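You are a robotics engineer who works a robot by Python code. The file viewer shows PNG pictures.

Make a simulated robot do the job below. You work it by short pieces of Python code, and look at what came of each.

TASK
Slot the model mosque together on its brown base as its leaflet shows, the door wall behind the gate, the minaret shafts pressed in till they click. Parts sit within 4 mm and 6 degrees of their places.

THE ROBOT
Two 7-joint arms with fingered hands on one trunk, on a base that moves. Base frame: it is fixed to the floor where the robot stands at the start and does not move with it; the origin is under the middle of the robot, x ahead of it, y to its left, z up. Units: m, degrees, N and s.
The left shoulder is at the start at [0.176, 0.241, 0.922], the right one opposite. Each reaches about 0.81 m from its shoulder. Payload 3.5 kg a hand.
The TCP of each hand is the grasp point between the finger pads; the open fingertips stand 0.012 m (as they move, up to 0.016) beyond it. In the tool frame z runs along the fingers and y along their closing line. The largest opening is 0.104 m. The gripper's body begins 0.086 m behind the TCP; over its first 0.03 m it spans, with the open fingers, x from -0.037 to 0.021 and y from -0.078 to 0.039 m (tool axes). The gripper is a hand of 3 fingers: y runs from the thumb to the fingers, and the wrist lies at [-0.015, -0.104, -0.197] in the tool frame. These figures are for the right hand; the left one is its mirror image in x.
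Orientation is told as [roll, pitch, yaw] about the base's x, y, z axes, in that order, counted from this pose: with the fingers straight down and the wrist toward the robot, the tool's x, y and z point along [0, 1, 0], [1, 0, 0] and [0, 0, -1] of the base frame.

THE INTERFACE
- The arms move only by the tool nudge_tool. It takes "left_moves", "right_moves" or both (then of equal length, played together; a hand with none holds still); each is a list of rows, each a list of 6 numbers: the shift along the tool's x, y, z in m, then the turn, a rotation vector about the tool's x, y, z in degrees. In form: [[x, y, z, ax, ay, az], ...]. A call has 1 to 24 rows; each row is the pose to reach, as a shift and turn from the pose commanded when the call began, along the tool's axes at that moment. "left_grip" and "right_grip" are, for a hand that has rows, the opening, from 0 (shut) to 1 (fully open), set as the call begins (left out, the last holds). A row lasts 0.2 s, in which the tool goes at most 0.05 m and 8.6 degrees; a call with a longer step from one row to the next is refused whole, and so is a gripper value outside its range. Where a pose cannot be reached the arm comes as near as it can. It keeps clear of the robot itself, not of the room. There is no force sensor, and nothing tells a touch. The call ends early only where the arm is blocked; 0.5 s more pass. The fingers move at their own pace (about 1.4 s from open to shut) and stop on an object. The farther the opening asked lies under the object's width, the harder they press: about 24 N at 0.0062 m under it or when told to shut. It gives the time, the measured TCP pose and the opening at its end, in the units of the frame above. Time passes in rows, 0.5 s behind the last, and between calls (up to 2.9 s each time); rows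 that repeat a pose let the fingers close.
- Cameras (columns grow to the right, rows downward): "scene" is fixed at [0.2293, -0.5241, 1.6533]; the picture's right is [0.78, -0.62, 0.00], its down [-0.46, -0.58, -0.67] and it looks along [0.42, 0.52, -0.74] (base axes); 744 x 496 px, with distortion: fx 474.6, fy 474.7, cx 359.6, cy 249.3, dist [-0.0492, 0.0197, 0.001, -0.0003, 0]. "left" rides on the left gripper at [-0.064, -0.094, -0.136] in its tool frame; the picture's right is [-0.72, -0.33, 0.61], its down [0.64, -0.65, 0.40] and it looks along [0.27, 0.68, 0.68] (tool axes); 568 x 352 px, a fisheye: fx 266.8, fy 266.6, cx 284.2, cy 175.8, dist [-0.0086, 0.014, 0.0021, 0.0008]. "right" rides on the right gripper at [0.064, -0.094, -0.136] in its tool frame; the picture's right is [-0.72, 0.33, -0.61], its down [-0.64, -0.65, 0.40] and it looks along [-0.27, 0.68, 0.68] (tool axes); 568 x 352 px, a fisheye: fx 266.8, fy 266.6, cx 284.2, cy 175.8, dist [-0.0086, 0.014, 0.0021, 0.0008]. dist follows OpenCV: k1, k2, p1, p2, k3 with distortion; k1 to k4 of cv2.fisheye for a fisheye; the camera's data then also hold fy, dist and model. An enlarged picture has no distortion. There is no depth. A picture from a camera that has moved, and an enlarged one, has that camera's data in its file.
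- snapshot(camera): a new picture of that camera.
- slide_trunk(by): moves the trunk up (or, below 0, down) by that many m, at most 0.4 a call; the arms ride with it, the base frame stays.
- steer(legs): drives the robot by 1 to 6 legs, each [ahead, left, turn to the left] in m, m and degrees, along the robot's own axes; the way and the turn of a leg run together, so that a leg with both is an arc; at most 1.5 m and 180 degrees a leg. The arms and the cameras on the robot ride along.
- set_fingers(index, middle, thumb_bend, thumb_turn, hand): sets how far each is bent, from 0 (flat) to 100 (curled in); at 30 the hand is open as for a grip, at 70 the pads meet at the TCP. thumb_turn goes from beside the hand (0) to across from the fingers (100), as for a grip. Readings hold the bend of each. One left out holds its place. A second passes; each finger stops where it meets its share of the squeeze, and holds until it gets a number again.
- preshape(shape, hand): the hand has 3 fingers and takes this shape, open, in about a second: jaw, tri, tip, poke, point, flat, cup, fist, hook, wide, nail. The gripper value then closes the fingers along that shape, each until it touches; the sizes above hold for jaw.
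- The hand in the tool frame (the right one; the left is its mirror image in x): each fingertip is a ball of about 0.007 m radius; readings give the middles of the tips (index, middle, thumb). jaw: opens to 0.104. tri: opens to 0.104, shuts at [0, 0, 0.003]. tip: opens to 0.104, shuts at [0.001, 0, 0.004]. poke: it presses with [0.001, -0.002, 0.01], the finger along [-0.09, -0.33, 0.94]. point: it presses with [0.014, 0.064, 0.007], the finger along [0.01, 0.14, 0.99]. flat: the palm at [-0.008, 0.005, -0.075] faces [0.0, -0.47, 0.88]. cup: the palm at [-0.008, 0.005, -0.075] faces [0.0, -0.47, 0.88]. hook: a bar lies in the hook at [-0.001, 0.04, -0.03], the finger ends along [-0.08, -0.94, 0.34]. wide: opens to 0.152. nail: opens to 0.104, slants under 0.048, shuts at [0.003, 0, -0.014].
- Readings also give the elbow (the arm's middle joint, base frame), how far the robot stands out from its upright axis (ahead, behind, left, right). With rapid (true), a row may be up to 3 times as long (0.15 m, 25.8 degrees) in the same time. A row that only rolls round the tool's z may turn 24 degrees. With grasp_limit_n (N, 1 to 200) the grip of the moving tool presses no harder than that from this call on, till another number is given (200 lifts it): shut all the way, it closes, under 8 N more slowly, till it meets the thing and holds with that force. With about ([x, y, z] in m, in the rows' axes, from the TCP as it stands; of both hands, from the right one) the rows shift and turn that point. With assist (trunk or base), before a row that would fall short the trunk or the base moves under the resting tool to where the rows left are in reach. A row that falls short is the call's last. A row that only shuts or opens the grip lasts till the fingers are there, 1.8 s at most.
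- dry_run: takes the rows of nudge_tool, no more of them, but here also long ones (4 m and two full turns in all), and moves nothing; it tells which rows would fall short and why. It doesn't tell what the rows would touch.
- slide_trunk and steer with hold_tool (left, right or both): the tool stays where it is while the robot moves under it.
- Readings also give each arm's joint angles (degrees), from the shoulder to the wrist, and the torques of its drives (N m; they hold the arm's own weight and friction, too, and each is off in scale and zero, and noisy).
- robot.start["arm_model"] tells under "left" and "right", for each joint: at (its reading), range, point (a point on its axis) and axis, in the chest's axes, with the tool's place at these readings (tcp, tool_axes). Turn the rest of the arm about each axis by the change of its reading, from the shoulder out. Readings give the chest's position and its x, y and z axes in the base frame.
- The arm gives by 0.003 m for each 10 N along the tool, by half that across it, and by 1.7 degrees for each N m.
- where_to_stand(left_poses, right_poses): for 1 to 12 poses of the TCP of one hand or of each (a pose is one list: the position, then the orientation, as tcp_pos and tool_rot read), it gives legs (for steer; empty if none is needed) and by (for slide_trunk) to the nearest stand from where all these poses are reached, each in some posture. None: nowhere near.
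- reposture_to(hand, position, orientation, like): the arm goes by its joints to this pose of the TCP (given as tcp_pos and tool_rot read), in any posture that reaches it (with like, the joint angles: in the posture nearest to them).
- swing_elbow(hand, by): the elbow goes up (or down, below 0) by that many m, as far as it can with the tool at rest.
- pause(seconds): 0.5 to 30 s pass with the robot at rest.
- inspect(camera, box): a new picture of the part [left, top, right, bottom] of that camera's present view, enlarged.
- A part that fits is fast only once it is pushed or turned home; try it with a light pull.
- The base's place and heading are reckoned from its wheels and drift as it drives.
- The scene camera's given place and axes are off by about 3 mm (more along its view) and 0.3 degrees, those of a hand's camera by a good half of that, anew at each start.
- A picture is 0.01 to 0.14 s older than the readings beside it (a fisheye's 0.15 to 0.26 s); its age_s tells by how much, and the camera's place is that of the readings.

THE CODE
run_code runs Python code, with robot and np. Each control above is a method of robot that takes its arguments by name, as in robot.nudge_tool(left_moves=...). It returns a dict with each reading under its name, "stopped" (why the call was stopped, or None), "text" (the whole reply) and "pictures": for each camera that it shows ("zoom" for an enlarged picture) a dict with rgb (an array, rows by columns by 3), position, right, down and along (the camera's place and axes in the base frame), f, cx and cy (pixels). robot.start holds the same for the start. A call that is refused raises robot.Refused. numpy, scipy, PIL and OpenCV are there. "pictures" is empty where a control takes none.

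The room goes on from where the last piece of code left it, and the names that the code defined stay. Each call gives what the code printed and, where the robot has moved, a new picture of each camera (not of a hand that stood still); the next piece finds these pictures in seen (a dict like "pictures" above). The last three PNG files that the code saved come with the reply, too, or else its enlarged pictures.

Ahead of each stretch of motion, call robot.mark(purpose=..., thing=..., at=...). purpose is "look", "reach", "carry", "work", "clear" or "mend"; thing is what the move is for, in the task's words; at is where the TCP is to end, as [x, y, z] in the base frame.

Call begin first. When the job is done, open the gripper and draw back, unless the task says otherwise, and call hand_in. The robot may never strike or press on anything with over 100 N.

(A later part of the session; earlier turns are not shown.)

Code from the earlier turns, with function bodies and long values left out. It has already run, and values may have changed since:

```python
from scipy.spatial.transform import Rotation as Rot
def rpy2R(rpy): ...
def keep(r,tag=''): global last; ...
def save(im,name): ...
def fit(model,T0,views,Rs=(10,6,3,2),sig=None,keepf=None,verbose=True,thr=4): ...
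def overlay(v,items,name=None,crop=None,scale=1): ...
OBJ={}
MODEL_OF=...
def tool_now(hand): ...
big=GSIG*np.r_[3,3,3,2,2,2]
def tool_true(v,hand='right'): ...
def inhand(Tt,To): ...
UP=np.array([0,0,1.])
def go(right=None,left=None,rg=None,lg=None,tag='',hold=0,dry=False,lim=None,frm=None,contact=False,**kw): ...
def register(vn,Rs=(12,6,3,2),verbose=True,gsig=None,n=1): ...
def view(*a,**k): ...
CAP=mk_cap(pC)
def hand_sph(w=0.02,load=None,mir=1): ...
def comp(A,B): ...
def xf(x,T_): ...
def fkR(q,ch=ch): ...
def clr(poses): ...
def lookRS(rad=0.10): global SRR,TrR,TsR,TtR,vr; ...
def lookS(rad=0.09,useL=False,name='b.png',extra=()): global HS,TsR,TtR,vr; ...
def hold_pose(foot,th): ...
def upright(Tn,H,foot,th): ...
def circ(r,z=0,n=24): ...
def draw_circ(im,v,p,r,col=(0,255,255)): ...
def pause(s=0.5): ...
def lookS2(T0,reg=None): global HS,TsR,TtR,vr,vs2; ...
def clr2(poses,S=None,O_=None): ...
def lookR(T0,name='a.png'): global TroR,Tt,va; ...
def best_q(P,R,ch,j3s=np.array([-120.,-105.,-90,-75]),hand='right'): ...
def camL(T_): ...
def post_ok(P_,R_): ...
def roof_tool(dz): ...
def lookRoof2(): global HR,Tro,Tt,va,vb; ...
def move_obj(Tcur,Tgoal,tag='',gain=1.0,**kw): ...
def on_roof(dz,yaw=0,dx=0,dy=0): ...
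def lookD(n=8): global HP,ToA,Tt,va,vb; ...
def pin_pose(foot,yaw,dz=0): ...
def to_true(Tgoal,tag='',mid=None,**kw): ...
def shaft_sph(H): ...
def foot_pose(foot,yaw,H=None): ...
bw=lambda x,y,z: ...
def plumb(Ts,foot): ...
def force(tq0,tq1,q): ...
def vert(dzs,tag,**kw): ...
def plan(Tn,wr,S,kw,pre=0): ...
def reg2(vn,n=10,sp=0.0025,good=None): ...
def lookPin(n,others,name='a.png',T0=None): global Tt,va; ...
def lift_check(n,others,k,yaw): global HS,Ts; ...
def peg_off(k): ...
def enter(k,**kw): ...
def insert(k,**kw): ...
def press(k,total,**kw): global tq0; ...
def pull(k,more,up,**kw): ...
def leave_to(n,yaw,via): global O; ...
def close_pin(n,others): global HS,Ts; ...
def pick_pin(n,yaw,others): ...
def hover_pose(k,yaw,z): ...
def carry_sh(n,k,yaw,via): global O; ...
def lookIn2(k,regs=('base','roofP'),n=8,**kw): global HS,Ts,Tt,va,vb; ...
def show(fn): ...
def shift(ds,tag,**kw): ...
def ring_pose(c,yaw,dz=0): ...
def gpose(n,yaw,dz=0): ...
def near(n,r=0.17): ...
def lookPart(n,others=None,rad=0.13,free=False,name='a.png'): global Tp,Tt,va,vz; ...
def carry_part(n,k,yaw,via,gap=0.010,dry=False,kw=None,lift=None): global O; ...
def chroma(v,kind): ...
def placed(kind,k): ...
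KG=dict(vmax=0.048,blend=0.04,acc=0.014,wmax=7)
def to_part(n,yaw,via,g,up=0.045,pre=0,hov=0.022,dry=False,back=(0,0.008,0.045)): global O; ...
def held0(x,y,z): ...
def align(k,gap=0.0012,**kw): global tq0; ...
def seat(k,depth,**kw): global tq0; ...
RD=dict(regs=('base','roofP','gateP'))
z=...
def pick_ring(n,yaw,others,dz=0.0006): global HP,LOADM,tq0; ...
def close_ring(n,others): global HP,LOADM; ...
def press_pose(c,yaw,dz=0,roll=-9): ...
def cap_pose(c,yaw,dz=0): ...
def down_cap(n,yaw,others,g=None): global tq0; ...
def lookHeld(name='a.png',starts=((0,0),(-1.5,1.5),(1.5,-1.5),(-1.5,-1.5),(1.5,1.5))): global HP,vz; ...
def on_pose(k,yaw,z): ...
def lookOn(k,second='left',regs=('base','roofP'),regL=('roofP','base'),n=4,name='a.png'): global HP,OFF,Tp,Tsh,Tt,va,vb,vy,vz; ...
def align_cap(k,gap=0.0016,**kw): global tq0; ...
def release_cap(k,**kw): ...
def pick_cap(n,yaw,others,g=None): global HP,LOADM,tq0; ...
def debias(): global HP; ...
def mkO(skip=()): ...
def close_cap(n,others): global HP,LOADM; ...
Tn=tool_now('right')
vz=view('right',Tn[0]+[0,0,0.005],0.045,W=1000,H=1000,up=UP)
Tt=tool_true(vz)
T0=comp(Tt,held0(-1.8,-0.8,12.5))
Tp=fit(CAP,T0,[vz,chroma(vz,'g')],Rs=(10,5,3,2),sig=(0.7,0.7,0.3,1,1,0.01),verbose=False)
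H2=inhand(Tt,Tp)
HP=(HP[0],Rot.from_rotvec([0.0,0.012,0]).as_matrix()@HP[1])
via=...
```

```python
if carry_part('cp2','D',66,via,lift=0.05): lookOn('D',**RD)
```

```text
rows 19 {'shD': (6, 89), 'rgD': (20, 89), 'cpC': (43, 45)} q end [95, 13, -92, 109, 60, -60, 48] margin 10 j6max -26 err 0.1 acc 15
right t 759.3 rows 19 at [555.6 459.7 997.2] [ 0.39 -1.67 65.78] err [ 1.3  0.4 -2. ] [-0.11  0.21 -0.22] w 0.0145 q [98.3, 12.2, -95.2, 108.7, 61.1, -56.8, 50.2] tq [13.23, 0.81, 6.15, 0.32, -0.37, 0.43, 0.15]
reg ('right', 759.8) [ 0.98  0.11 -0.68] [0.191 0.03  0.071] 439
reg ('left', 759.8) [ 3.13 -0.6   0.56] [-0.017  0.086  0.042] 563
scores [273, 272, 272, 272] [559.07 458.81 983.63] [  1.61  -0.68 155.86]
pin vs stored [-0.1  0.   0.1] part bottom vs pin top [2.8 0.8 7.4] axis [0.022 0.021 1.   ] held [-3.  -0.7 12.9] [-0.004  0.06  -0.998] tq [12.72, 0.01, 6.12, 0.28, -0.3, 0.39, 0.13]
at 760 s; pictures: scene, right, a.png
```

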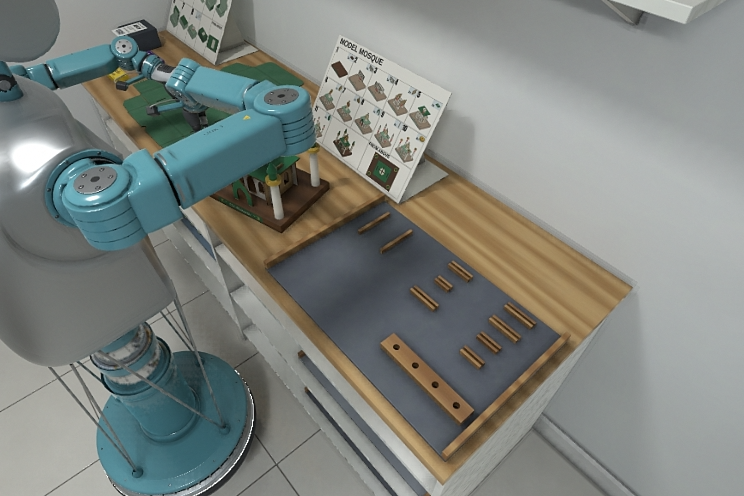

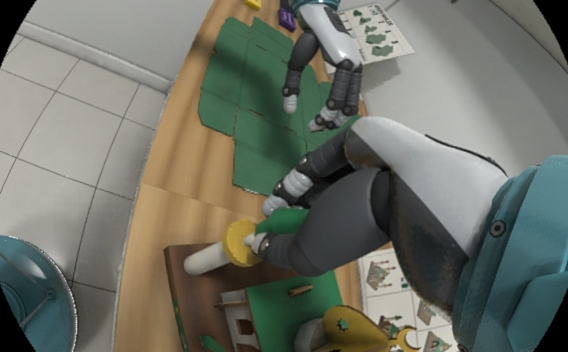

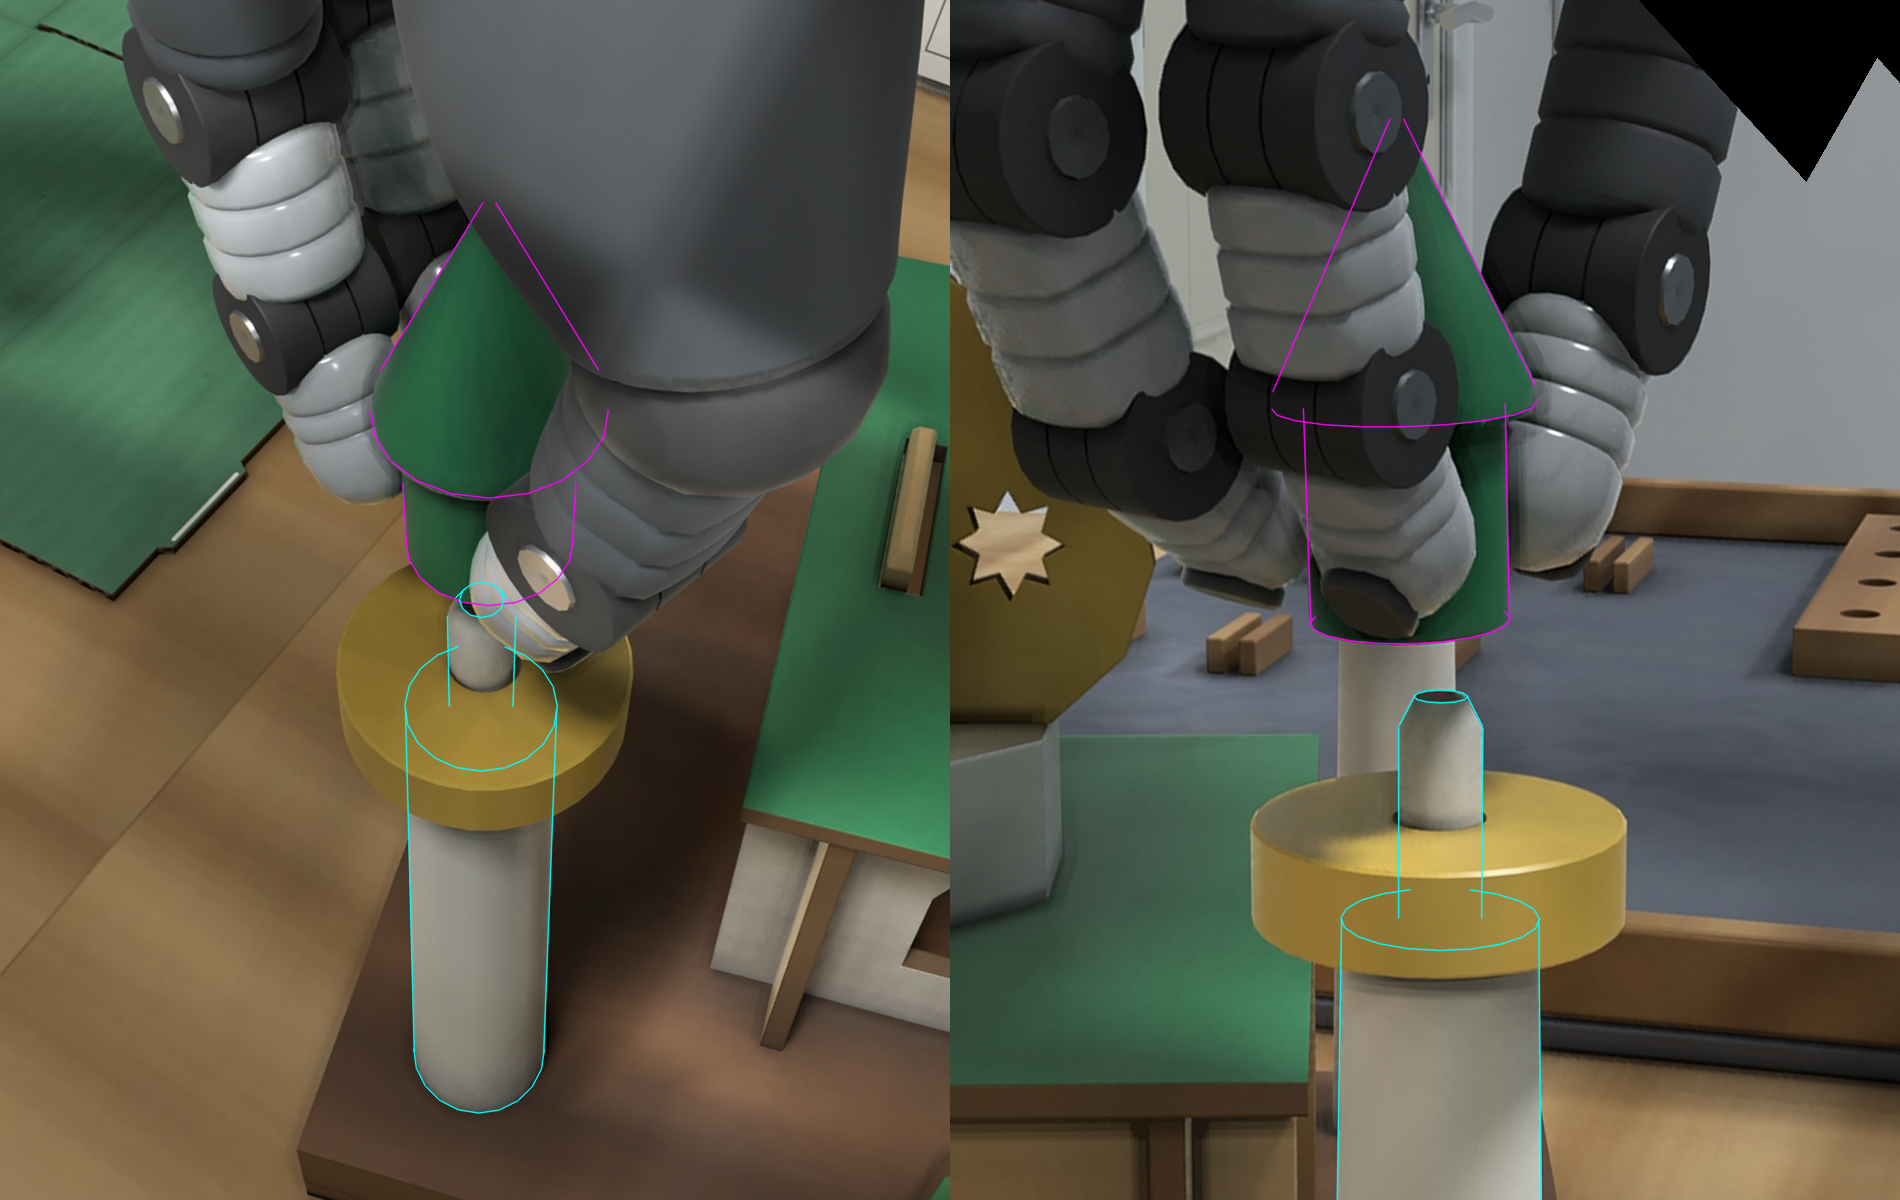

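```python
ok=align_cap('D',gap=0.0018,**RD);print(ok)
if ok: seat('D',0.0116,**RD)
```

```text
right t 760.6 rows 2 at [552.7 459.6 991.6] [ 0.02 -3.28 65.74] err [0.1 1.1 0.1] [ 0.12  0.31 -0.03] w 0.0145 q [98.4, 12.9, -96.6, 111.0, 57.4, -55.8, 53.4] tq [12.54, 0.78, 5.98, 0.6, -0.42, 0.45, 0.17]
reg ('right', 761.1) [ 0.3  -1.32 -0.34] [ 0.111 -0.102  0.087] 422
reg ('left', 761.1) [ 3.13 -0.68  0.27] [-0.044  0.085  0.054] 563
scores [256, 256, 256, 256] [555.93 457.49 978.49] [  0.18  -0.08 155.83]
pin vs stored [-0.1  0.   0. ] part bottom vs pin top [-0.4 -0.5  2.4] axis [0.003 0.002 1.   ] held [-3.  -0.8 13.1] [-0.001  0.063 -0.998] tq [12.99, 0.57, 6.17, 0.36, -0.37, 0.38, 0.14]
True
seat D t 762.3 tcp [0.553, 0.4598, 0.9779] tips [[0.0066, 0.0133, 0.0034], [-0.011, 0.0147, 0.004], [0.0002, -0.013, 0.0031]] force [-0.1  0.9 -1.3]
reg ('right', 762.8) [ 1.19 -1.53 -0.89] [0.102 0.08  0.05 ] 388
reg ('left', 762.8) [ 3.08 -0.68  0.62] [-0.004  0.068  0.039] 535
scores [240, 239, 239, 239] [556.66 458.38 964.37] [ -0.08  -0.33 155.79]
pin vs stored [-0.3 -0.  -0.6] part bottom vs pin top [  0.6   0.4 -11.2] axis [ 0.005 -0.004  1.   ] held [-2.9 -0.7 12.9] [-0.006  0.059 -0.998] tq [12.82, 0.2, 5.8, 0.5, -0.33, 0.36, 0.16]
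at 763 s; pictures: scene, right, a.png
```

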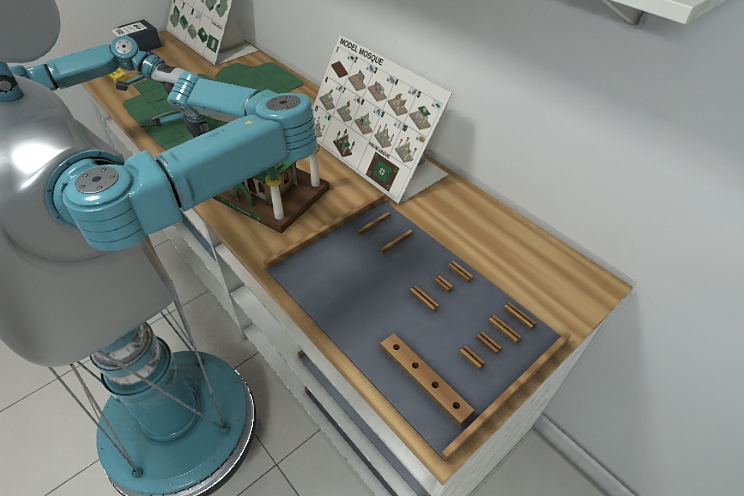

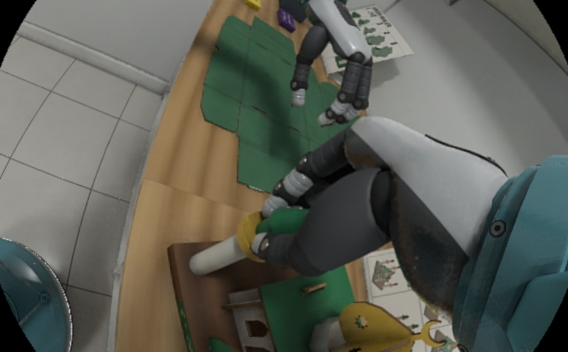

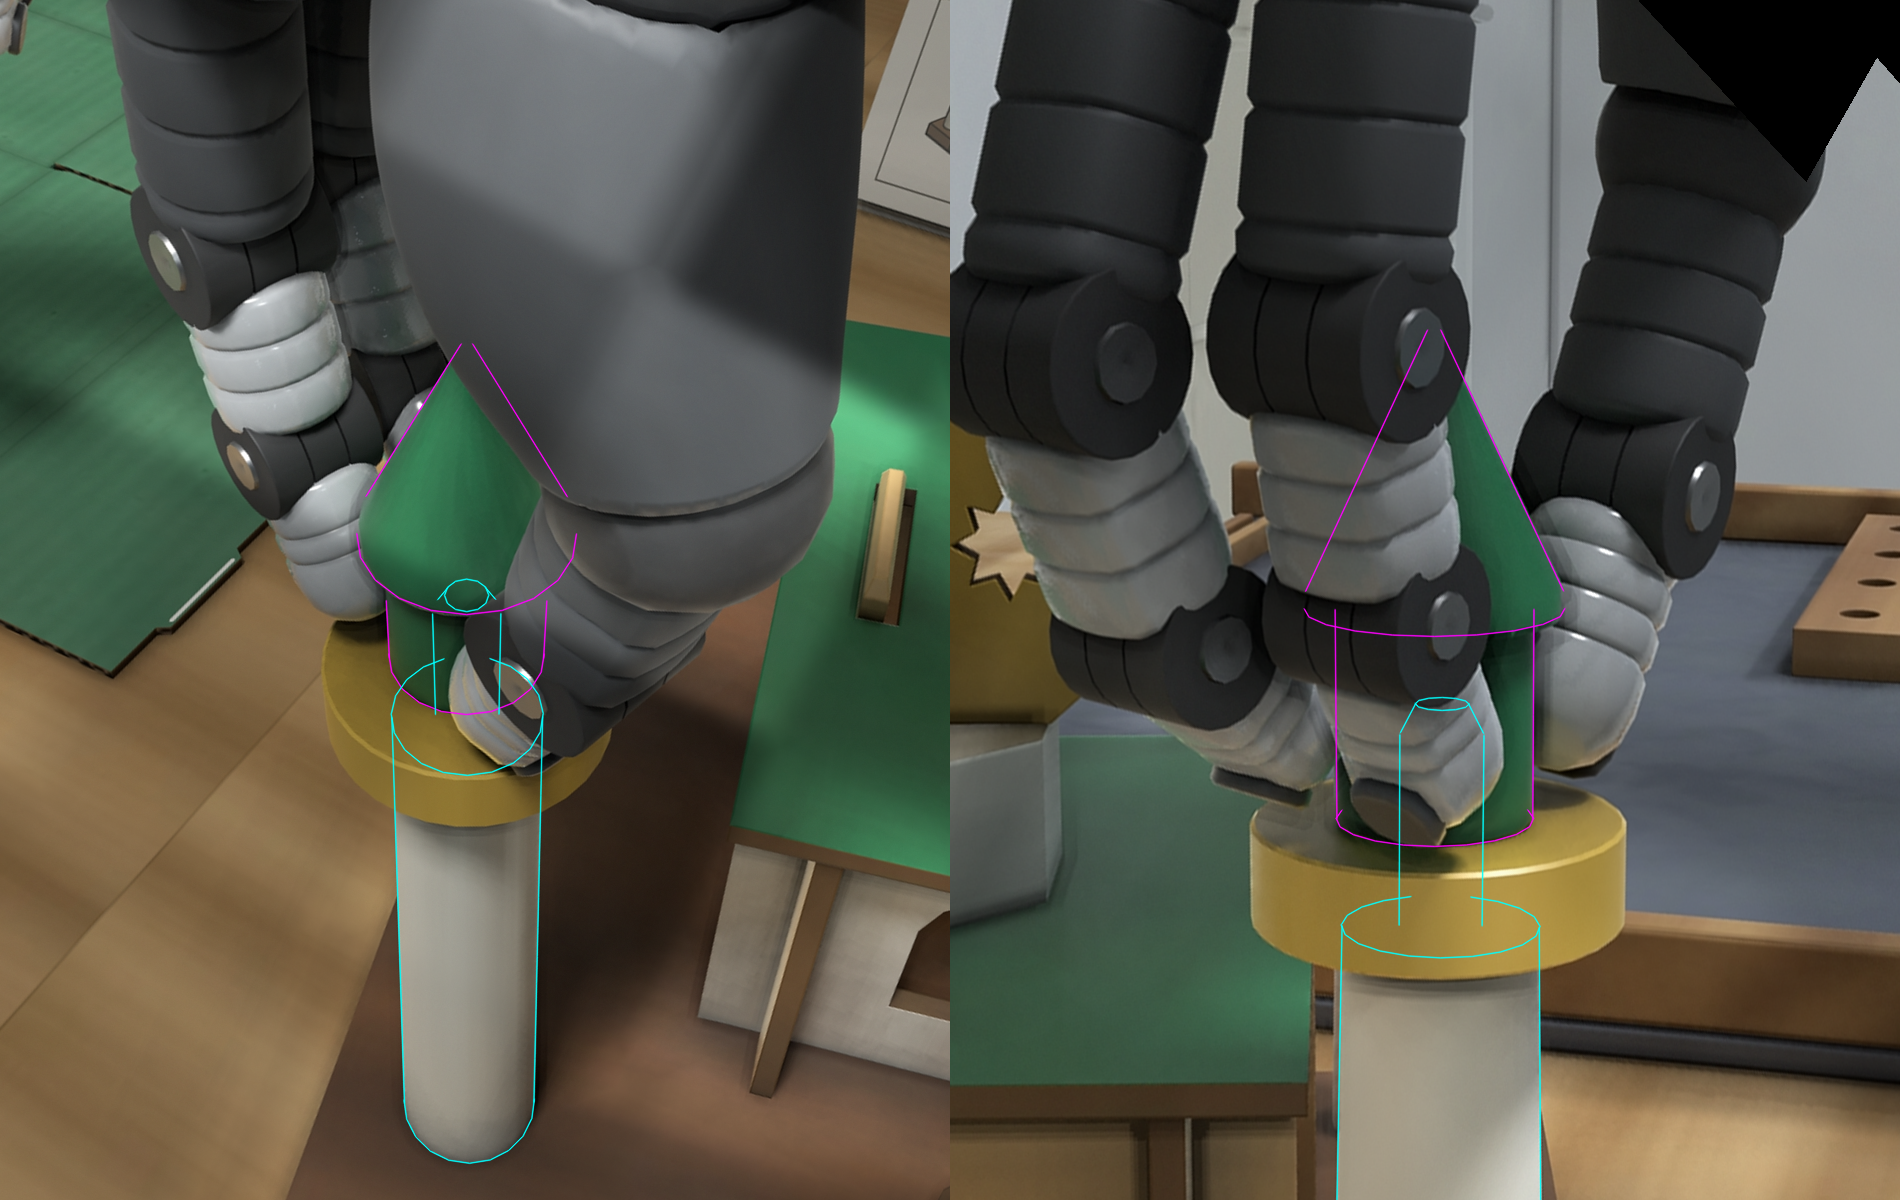

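```python
release_cap('D',**RD)
print(KG);print({k:v for k,v in last.items() if k not in('text','pictures')})
```

```text
t 764.2 w 0.0386 [55.0, 55.0, 55.0, 100.0] [[0.0055, 0.0262, 0.0044], [-0.0119, 0.0265, 0.0037], [0.0001, -0.0269, 0.0028]] [0.553, 0.4597, 0.9779] [-0.2, -3.4, 65.8]
reg ('right', 764.2) [ 1.08 -1.3  -0.98] [0.052 0.052 0.067] 362
reg ('left', 764.2) [ 3.11 -0.7   0.74] [0.019 0.074 0.034] 528
scores [349, 349, 348, 348] [556.75 458.36 964.43] [ -0.18  -0.34 155.79]
pin vs stored [-0.2  0.1  0.1] part bottom vs pin top [  0.6   0.3 -11.8] axis [ 0.004 -0.005  1.   ] held [-3.1 -0.8 12.7] [-0.007  0.056 -0.998] tq [12.81, 0.17, 6.02, 0.6, -0.36, 0.38, 0.17]
{'vmax': 0.048, 'blend': 0.04, 'acc': 0.014, 'wmax': 7}
{'stopped': None, 'clock': 764.2, 'left_tcp_pos': [0.6268, 0.636, 0.9644], 'left_tool_rot': [-0.2, -27.0, -54.3], 'left_width': 0.0286, 'left_shape': 'jaw', 'left_bend': [58.0, 58.0, 59.0, 100.0], 'left_fingertips': [[-0.0062, 0.0231, 0.0047], [0.0113, 0.0222, 0.0034], [-0.0003, -0.024, 0.0031]], 'left_joint angles': [39.6, 61.3, -34.1, 92.6, 120.4, -53.1, -64.0], 'left_joint torques': [9.15, 7.23, 5.74, 2.17, 0.6, 0.28, 0.05], 'left_elbow': [0.2549, 0.8082, 1.0888], 'right_tcp_pos': [0.553, 0.4597, 0.9779], 'right_tool_rot': [-0.2, -3.4, 65.8], 'right_width': 0.0386, 'right_shape': 'jaw', 'right_bend': [55.0, 55.0, 55.0, 100.0], 'right_fingertips': [[0.0055, 0.0262, 0.0044], [-0.0119, 0.0265, 0.0037], [0.0001, -0.0269, 0.0028]], 'right_joint angles': [96.6, 12.7, -97.6, 110.4, 55.1, -55.1, 53.7], 'right_joint torques': [12.81, 0.17, 6.02, 0.6, -0.36, 0.38, 0.17], 'right_elbow': [0.5732, 0.0771, 1.2057], "right joints allow a turn about the tool's z of": [120.0, -130.0], 'trunk travel left (down, up)': [-0.307, 0.447], 'robot x, y, heading':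 [0.1687, 0.2915, 9.7], 'stands out': [0.545, 0.24, 0.568, 0.336], 'chest position': [0.2123, 0.2971, 1.2123], 'chest axes': [[0.9787, 0.1652, -0.1216], [-0.1665, 0.986, 0.0], [0.12, 0.0202, 0.9926]]}
at 764 s; pictures: scene, right, a.png
```

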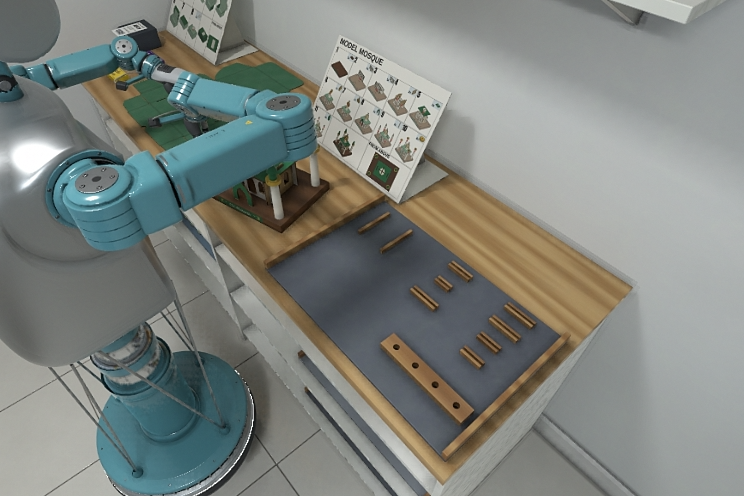

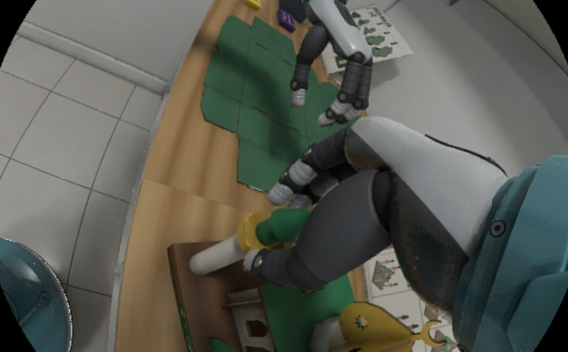

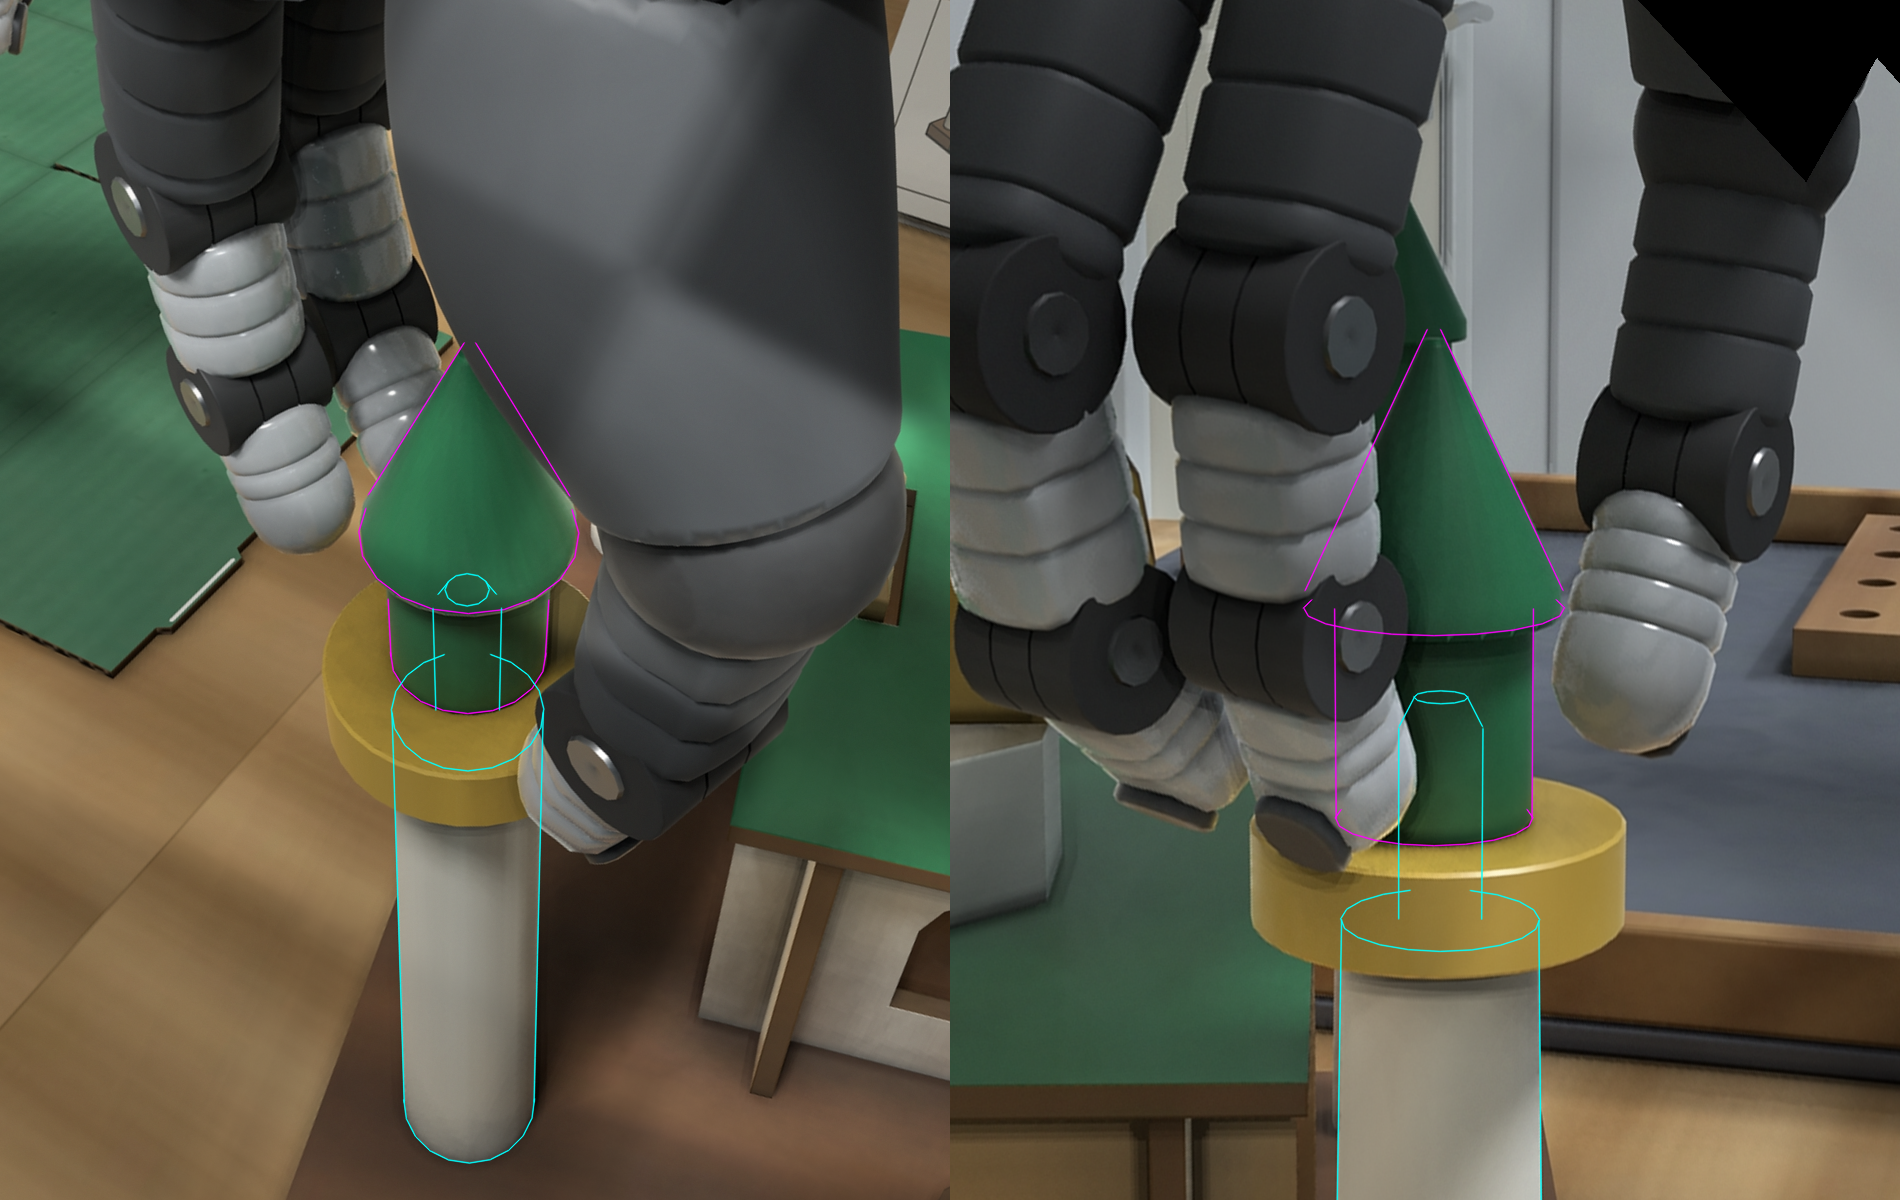

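```python
Tn=tool_now('right');O=mkO()
wr=[(Tn[0]+[0,0,0.09],Tn[1],0.03),(np.array([0.585,0.26,1.085]),rpy2R([0,0,68])),(np.array([0.61,-0.04,0.98]),rpy2R([0,0,68]))]
for w in (0.041,0.104):
    p=plan(Tn,wr,hand_sph(w),KG)
TL=tool_now('left');wl=[(TL[0]+[-0.02,0.05,0.06],TL[1])]
go(right=wr,left=wl,frm=Tn,dry=True,**KG)
```

```text
rows 17 {'shD': (15, 0), 'rgD': (6, 0), 'cpD': (6, 4)} q end [95, 95, -94, 111, 116, -58, -52] margin 14 j6max -56 err 0.2 acc 20
rows 17 {'shD': (44, 0), 'rgD': (33, 0), 'cpC': (36, 54), 'cpD': (38, 5)} q end [95, 95, -94, 111, 116, -58, -52] margin 14 j6max -56 err 0.2 acc 20
rows 17 every row is in reach
left fingertips at the last pose, as now bent (base frame): [[0.614, 0.664, 1.03], [0.628, 0.674, 1.03], [0.595, 0.702, 1.009]]
right fingertips at the last pose, as now bent (base frame): [[0.614, -0.017, 0.978], [0.631, -0.022, 0.978], [0.6, -0.068, 0.979]]
at 764 s; pictures: scene
```

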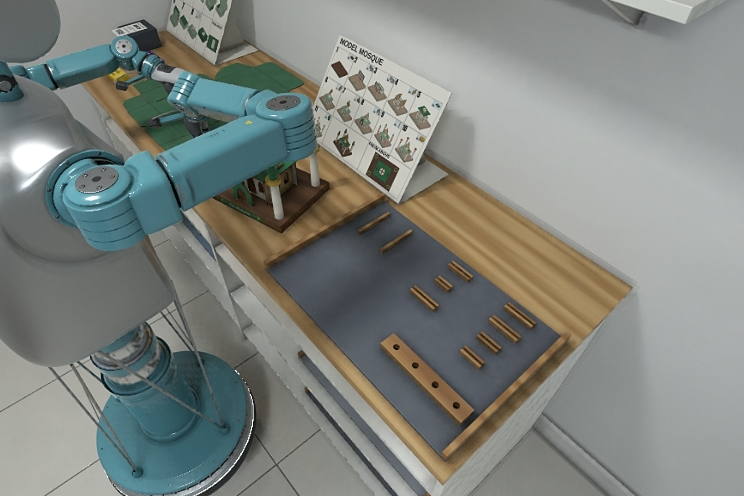

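```python
robot.mark(purpose='clear',thing='model mosque',at=[0.61,-0.04,0.98])
r=go(right=wr,left=wl,frm=Tn,rg=1.0,lg=1.0,tag='withdraw',**KG)
pause()
c=np.array([0.659,0.373,0.93])
vs=view('scene',c,0.19,W=1500,H=1300,up=UP)
save(vs['rgb'],'a.png')
vr=view('right',c,0.19,W=1500,H=1300,up=UP);save(vr['rgb'],'b.png')
vl=view('left',c,0.19,W=1500,H=1300,up=UP);save(vl['rgb'],'c.png')
```

```text
right t 768.2 rows 17 at [611.2 -40.6 982.2] [-0.02 -0.04 67.93] err [ 1.2 -0.6  2.2] [ 0.03 -0.03 -0.07] w 0.0948 q [90.0, 95.5, -89.3, 110.7, 117.2, -58.4, -52.8] tq [5.56, 1.12, 5.9, 0.7, 0.36, 0.25, 0.18]
left t 768.2 rows 17 at [ 605.8  684.  1023.1] [ -0.24 -27.01 -54.31] err [ 2.6 -1.2 -0.8] [-0.1   0.11  0.04] w 0.0969 q [40.9, 68.5, -28.0, 91.3, 127.0, -61.5, -63.9] tq [8.88, 7.9, 5.81, 1.24, 0.65, 0.26, 0.03]
at 799 s; pictures: scene, right, left, a.png, b.png, c.png
```

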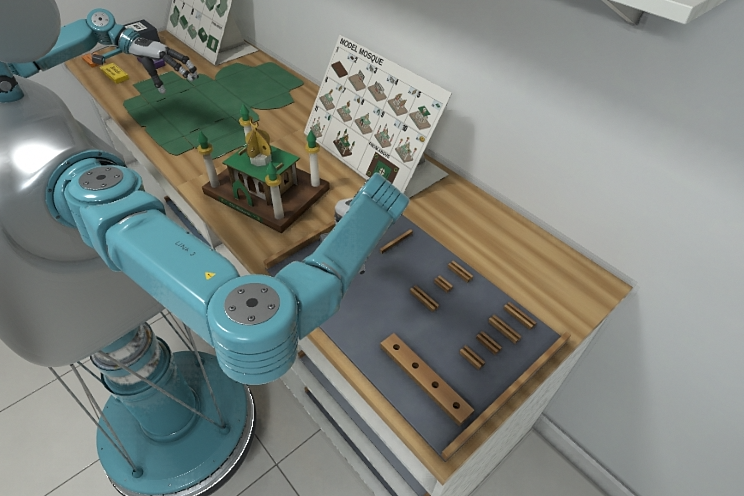

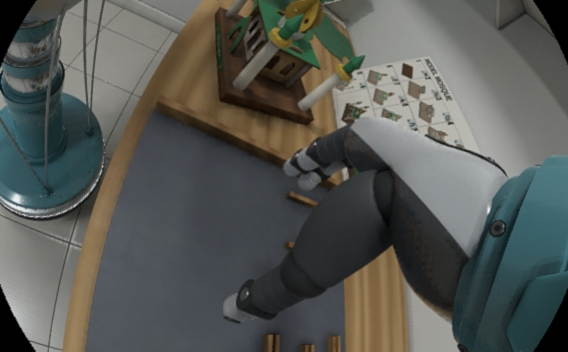

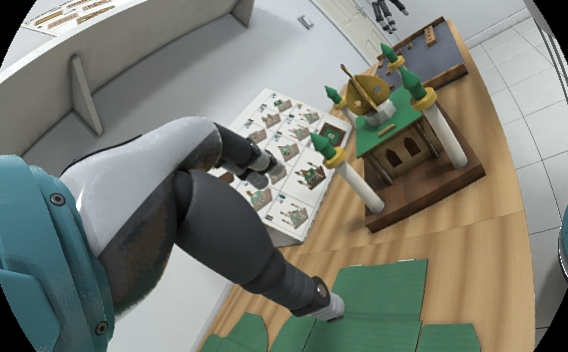

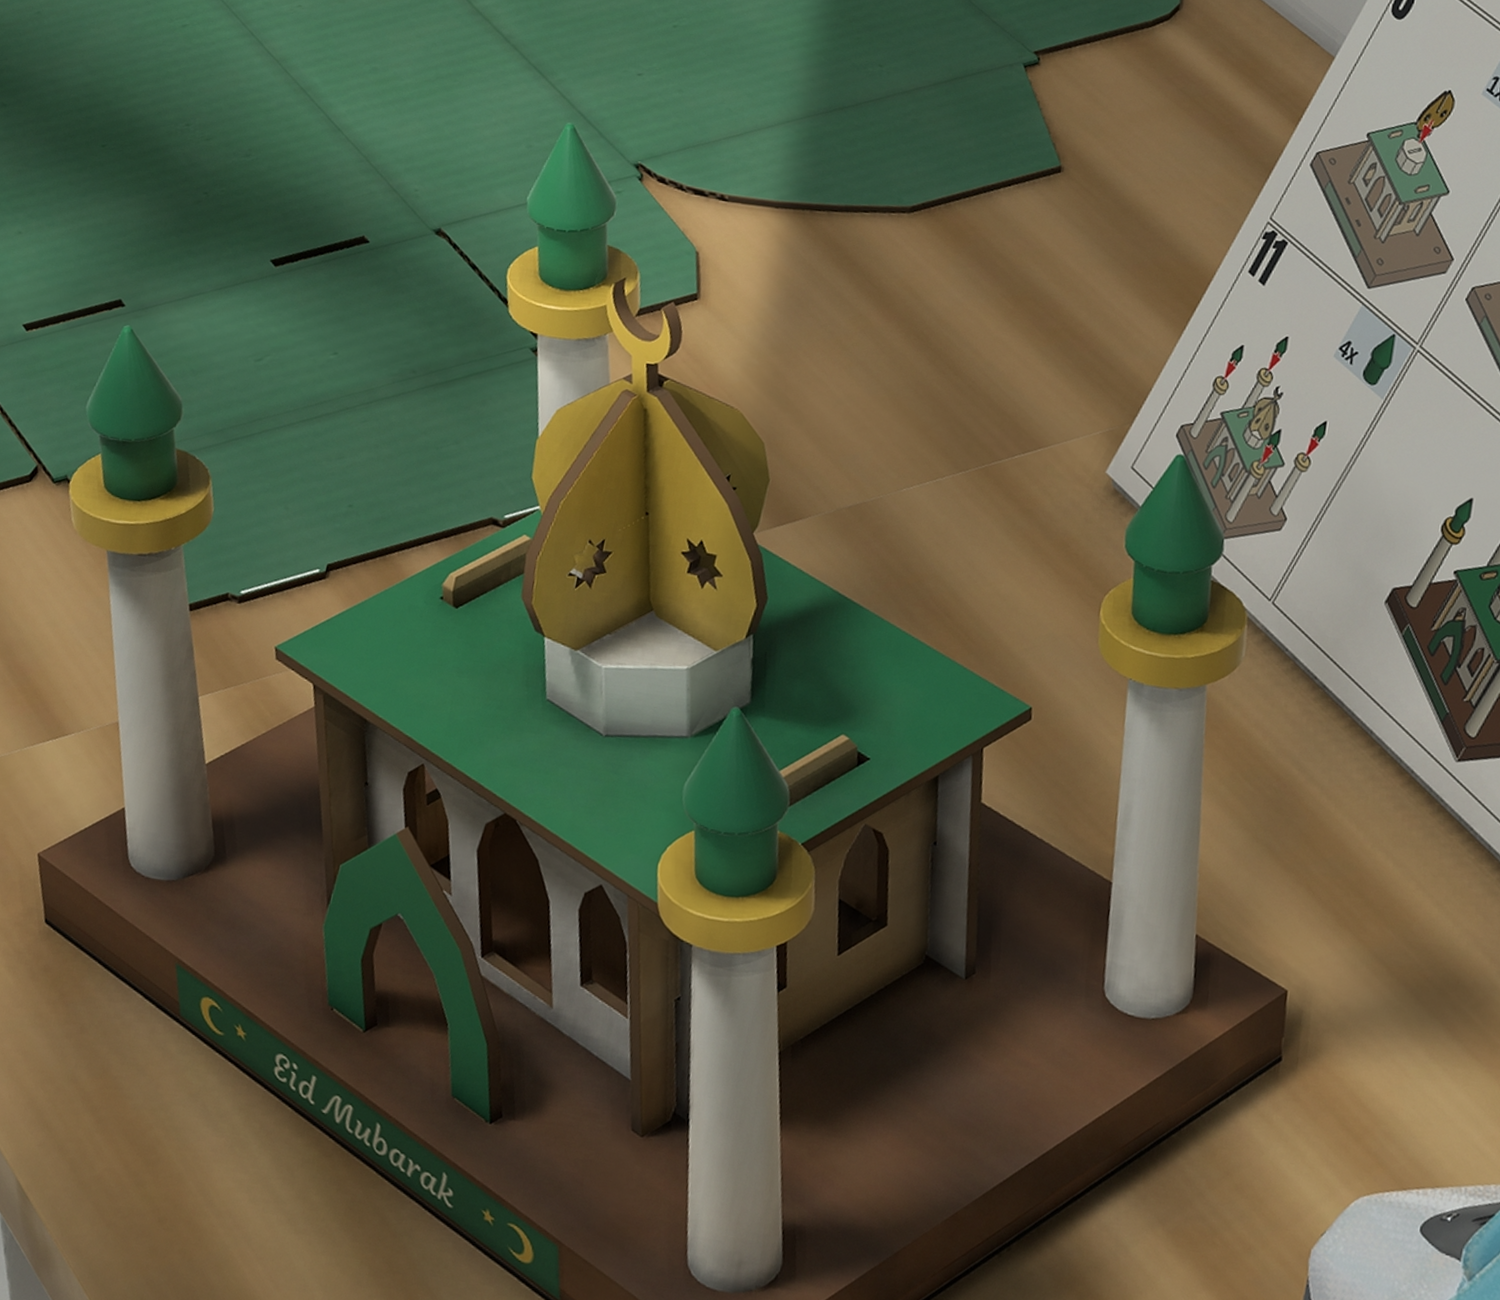

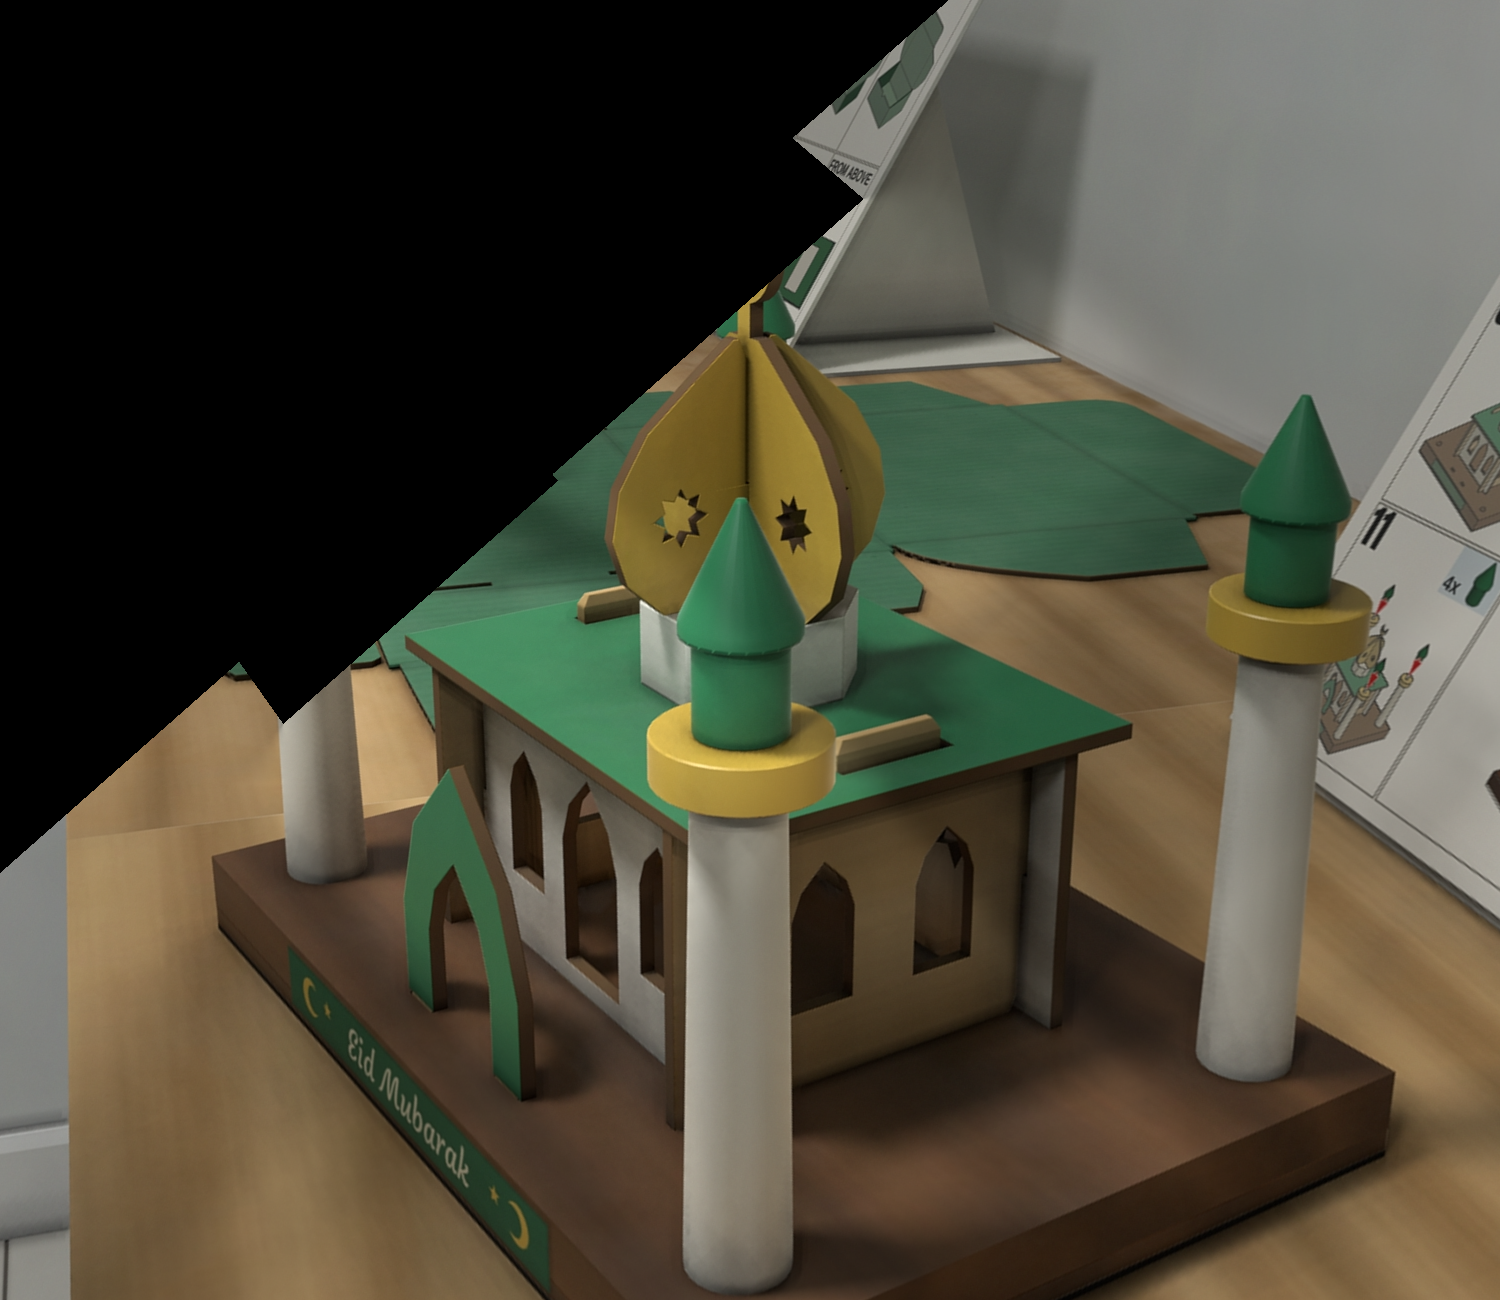

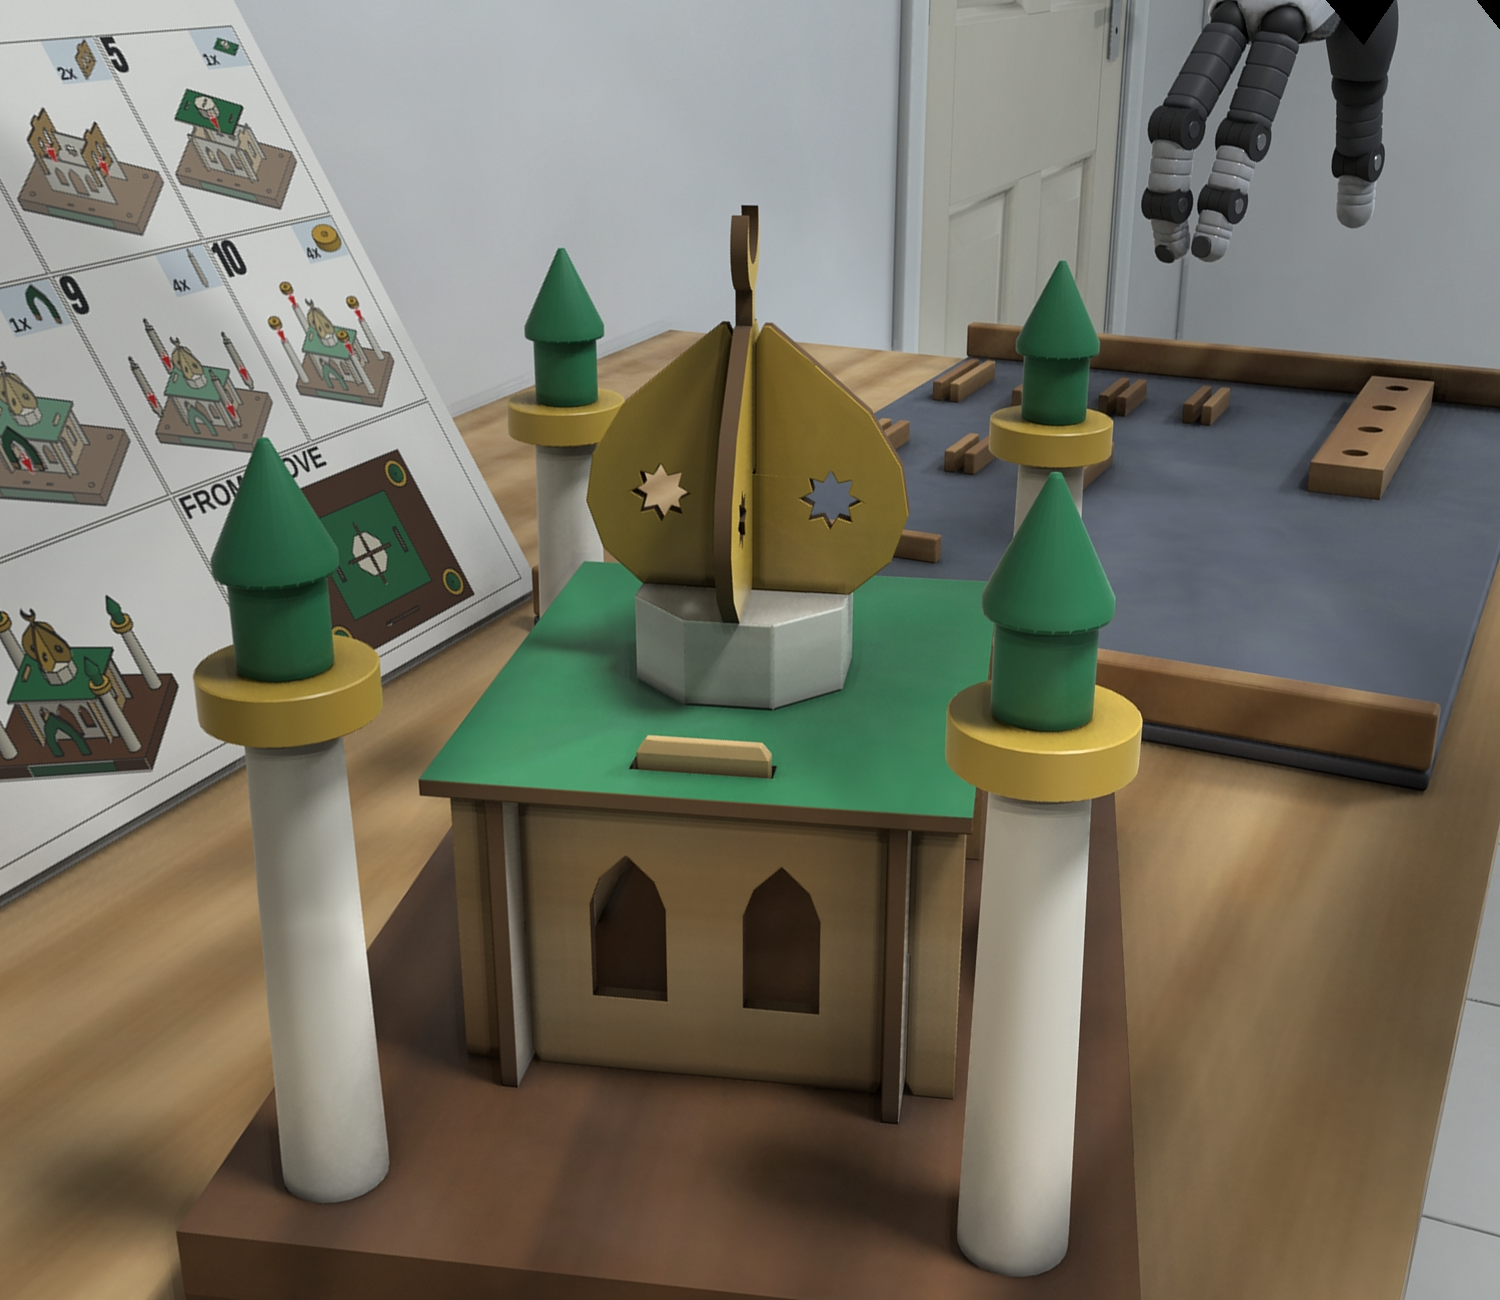

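```python
c=np.array([0.659,0.373,0.92])
VS=[view(cam,c,0.21,W=1700,H=1500,up=UP) for cam in ('scene','right','left')]
for v in VS: register([(v,['base','roofP','gateP','shA','shB','shC','shD'])],gsig=big,n=3)
B=OBJ['base'];print(list(OBJ))
for k in ['backP','doorP','s1P','s2P','roofP','domeAP','domeBP','gateP']+[p+q for p in ('sh','rg','cp') for q in 'ABCD']:
    rot=k[:2] in('sh','rg','cp')
    try:
        T=fit(MODEL_OF[k],OBJ[k],VS,Rs=(8,5,3,2),sig=(2,2,2,2,2,0.01 if rot else 2),verbose=False)
    except Exception as e: print(k,e);continue
    Rr=B[1].T@T[1];loc=B[1].T@(T[0]-B[0])
    dev=np.degrees(np.arccos(np.clip(np.abs(Rr).max(0),0,1)))
    print(k,'in base frame',np.round(loc*1000,1),'moved',np.round((T[0]-OBJ[k][0])*1000,1),'tilt',np.round(dev[2] if rot else dev.max(),1))
ks=[k for k in OBJ if k in MODEL_OF]
save(overlay(VS[0],[(MODEL_OF[k],OBJ[k],(255,0,255)) for k in ks]),'a.png')
z=robot.inspect(camera='scene',box=[300,25,460,205])['pictures']['zoom']['rgb'];save(z,'b.png')
```

```text
Traceback (most recent call last):
  File "code418", line 3, in <module>
    for v in VS: register([(v,['base','roofP','gateP','shA','shB','shC','shD'])],gsig=big,n=3)
                 ~~~~~~~~^^^^^^^^^^^^^^^^^^^^^^^^^^^^^^^^^^^^^^^^^^^^^^^^^^^^^^^^^^^^^^^^^^^^^
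  File "code64", line 8, in register
    if k[0]=='right' and n==1: n=5
       ~^^^
TypeError: 'NoneType' object is not subscriptable
at 832 s; pictures: 14117_zoom.png, 14118_zoom.png, 14119_zoom.png
```

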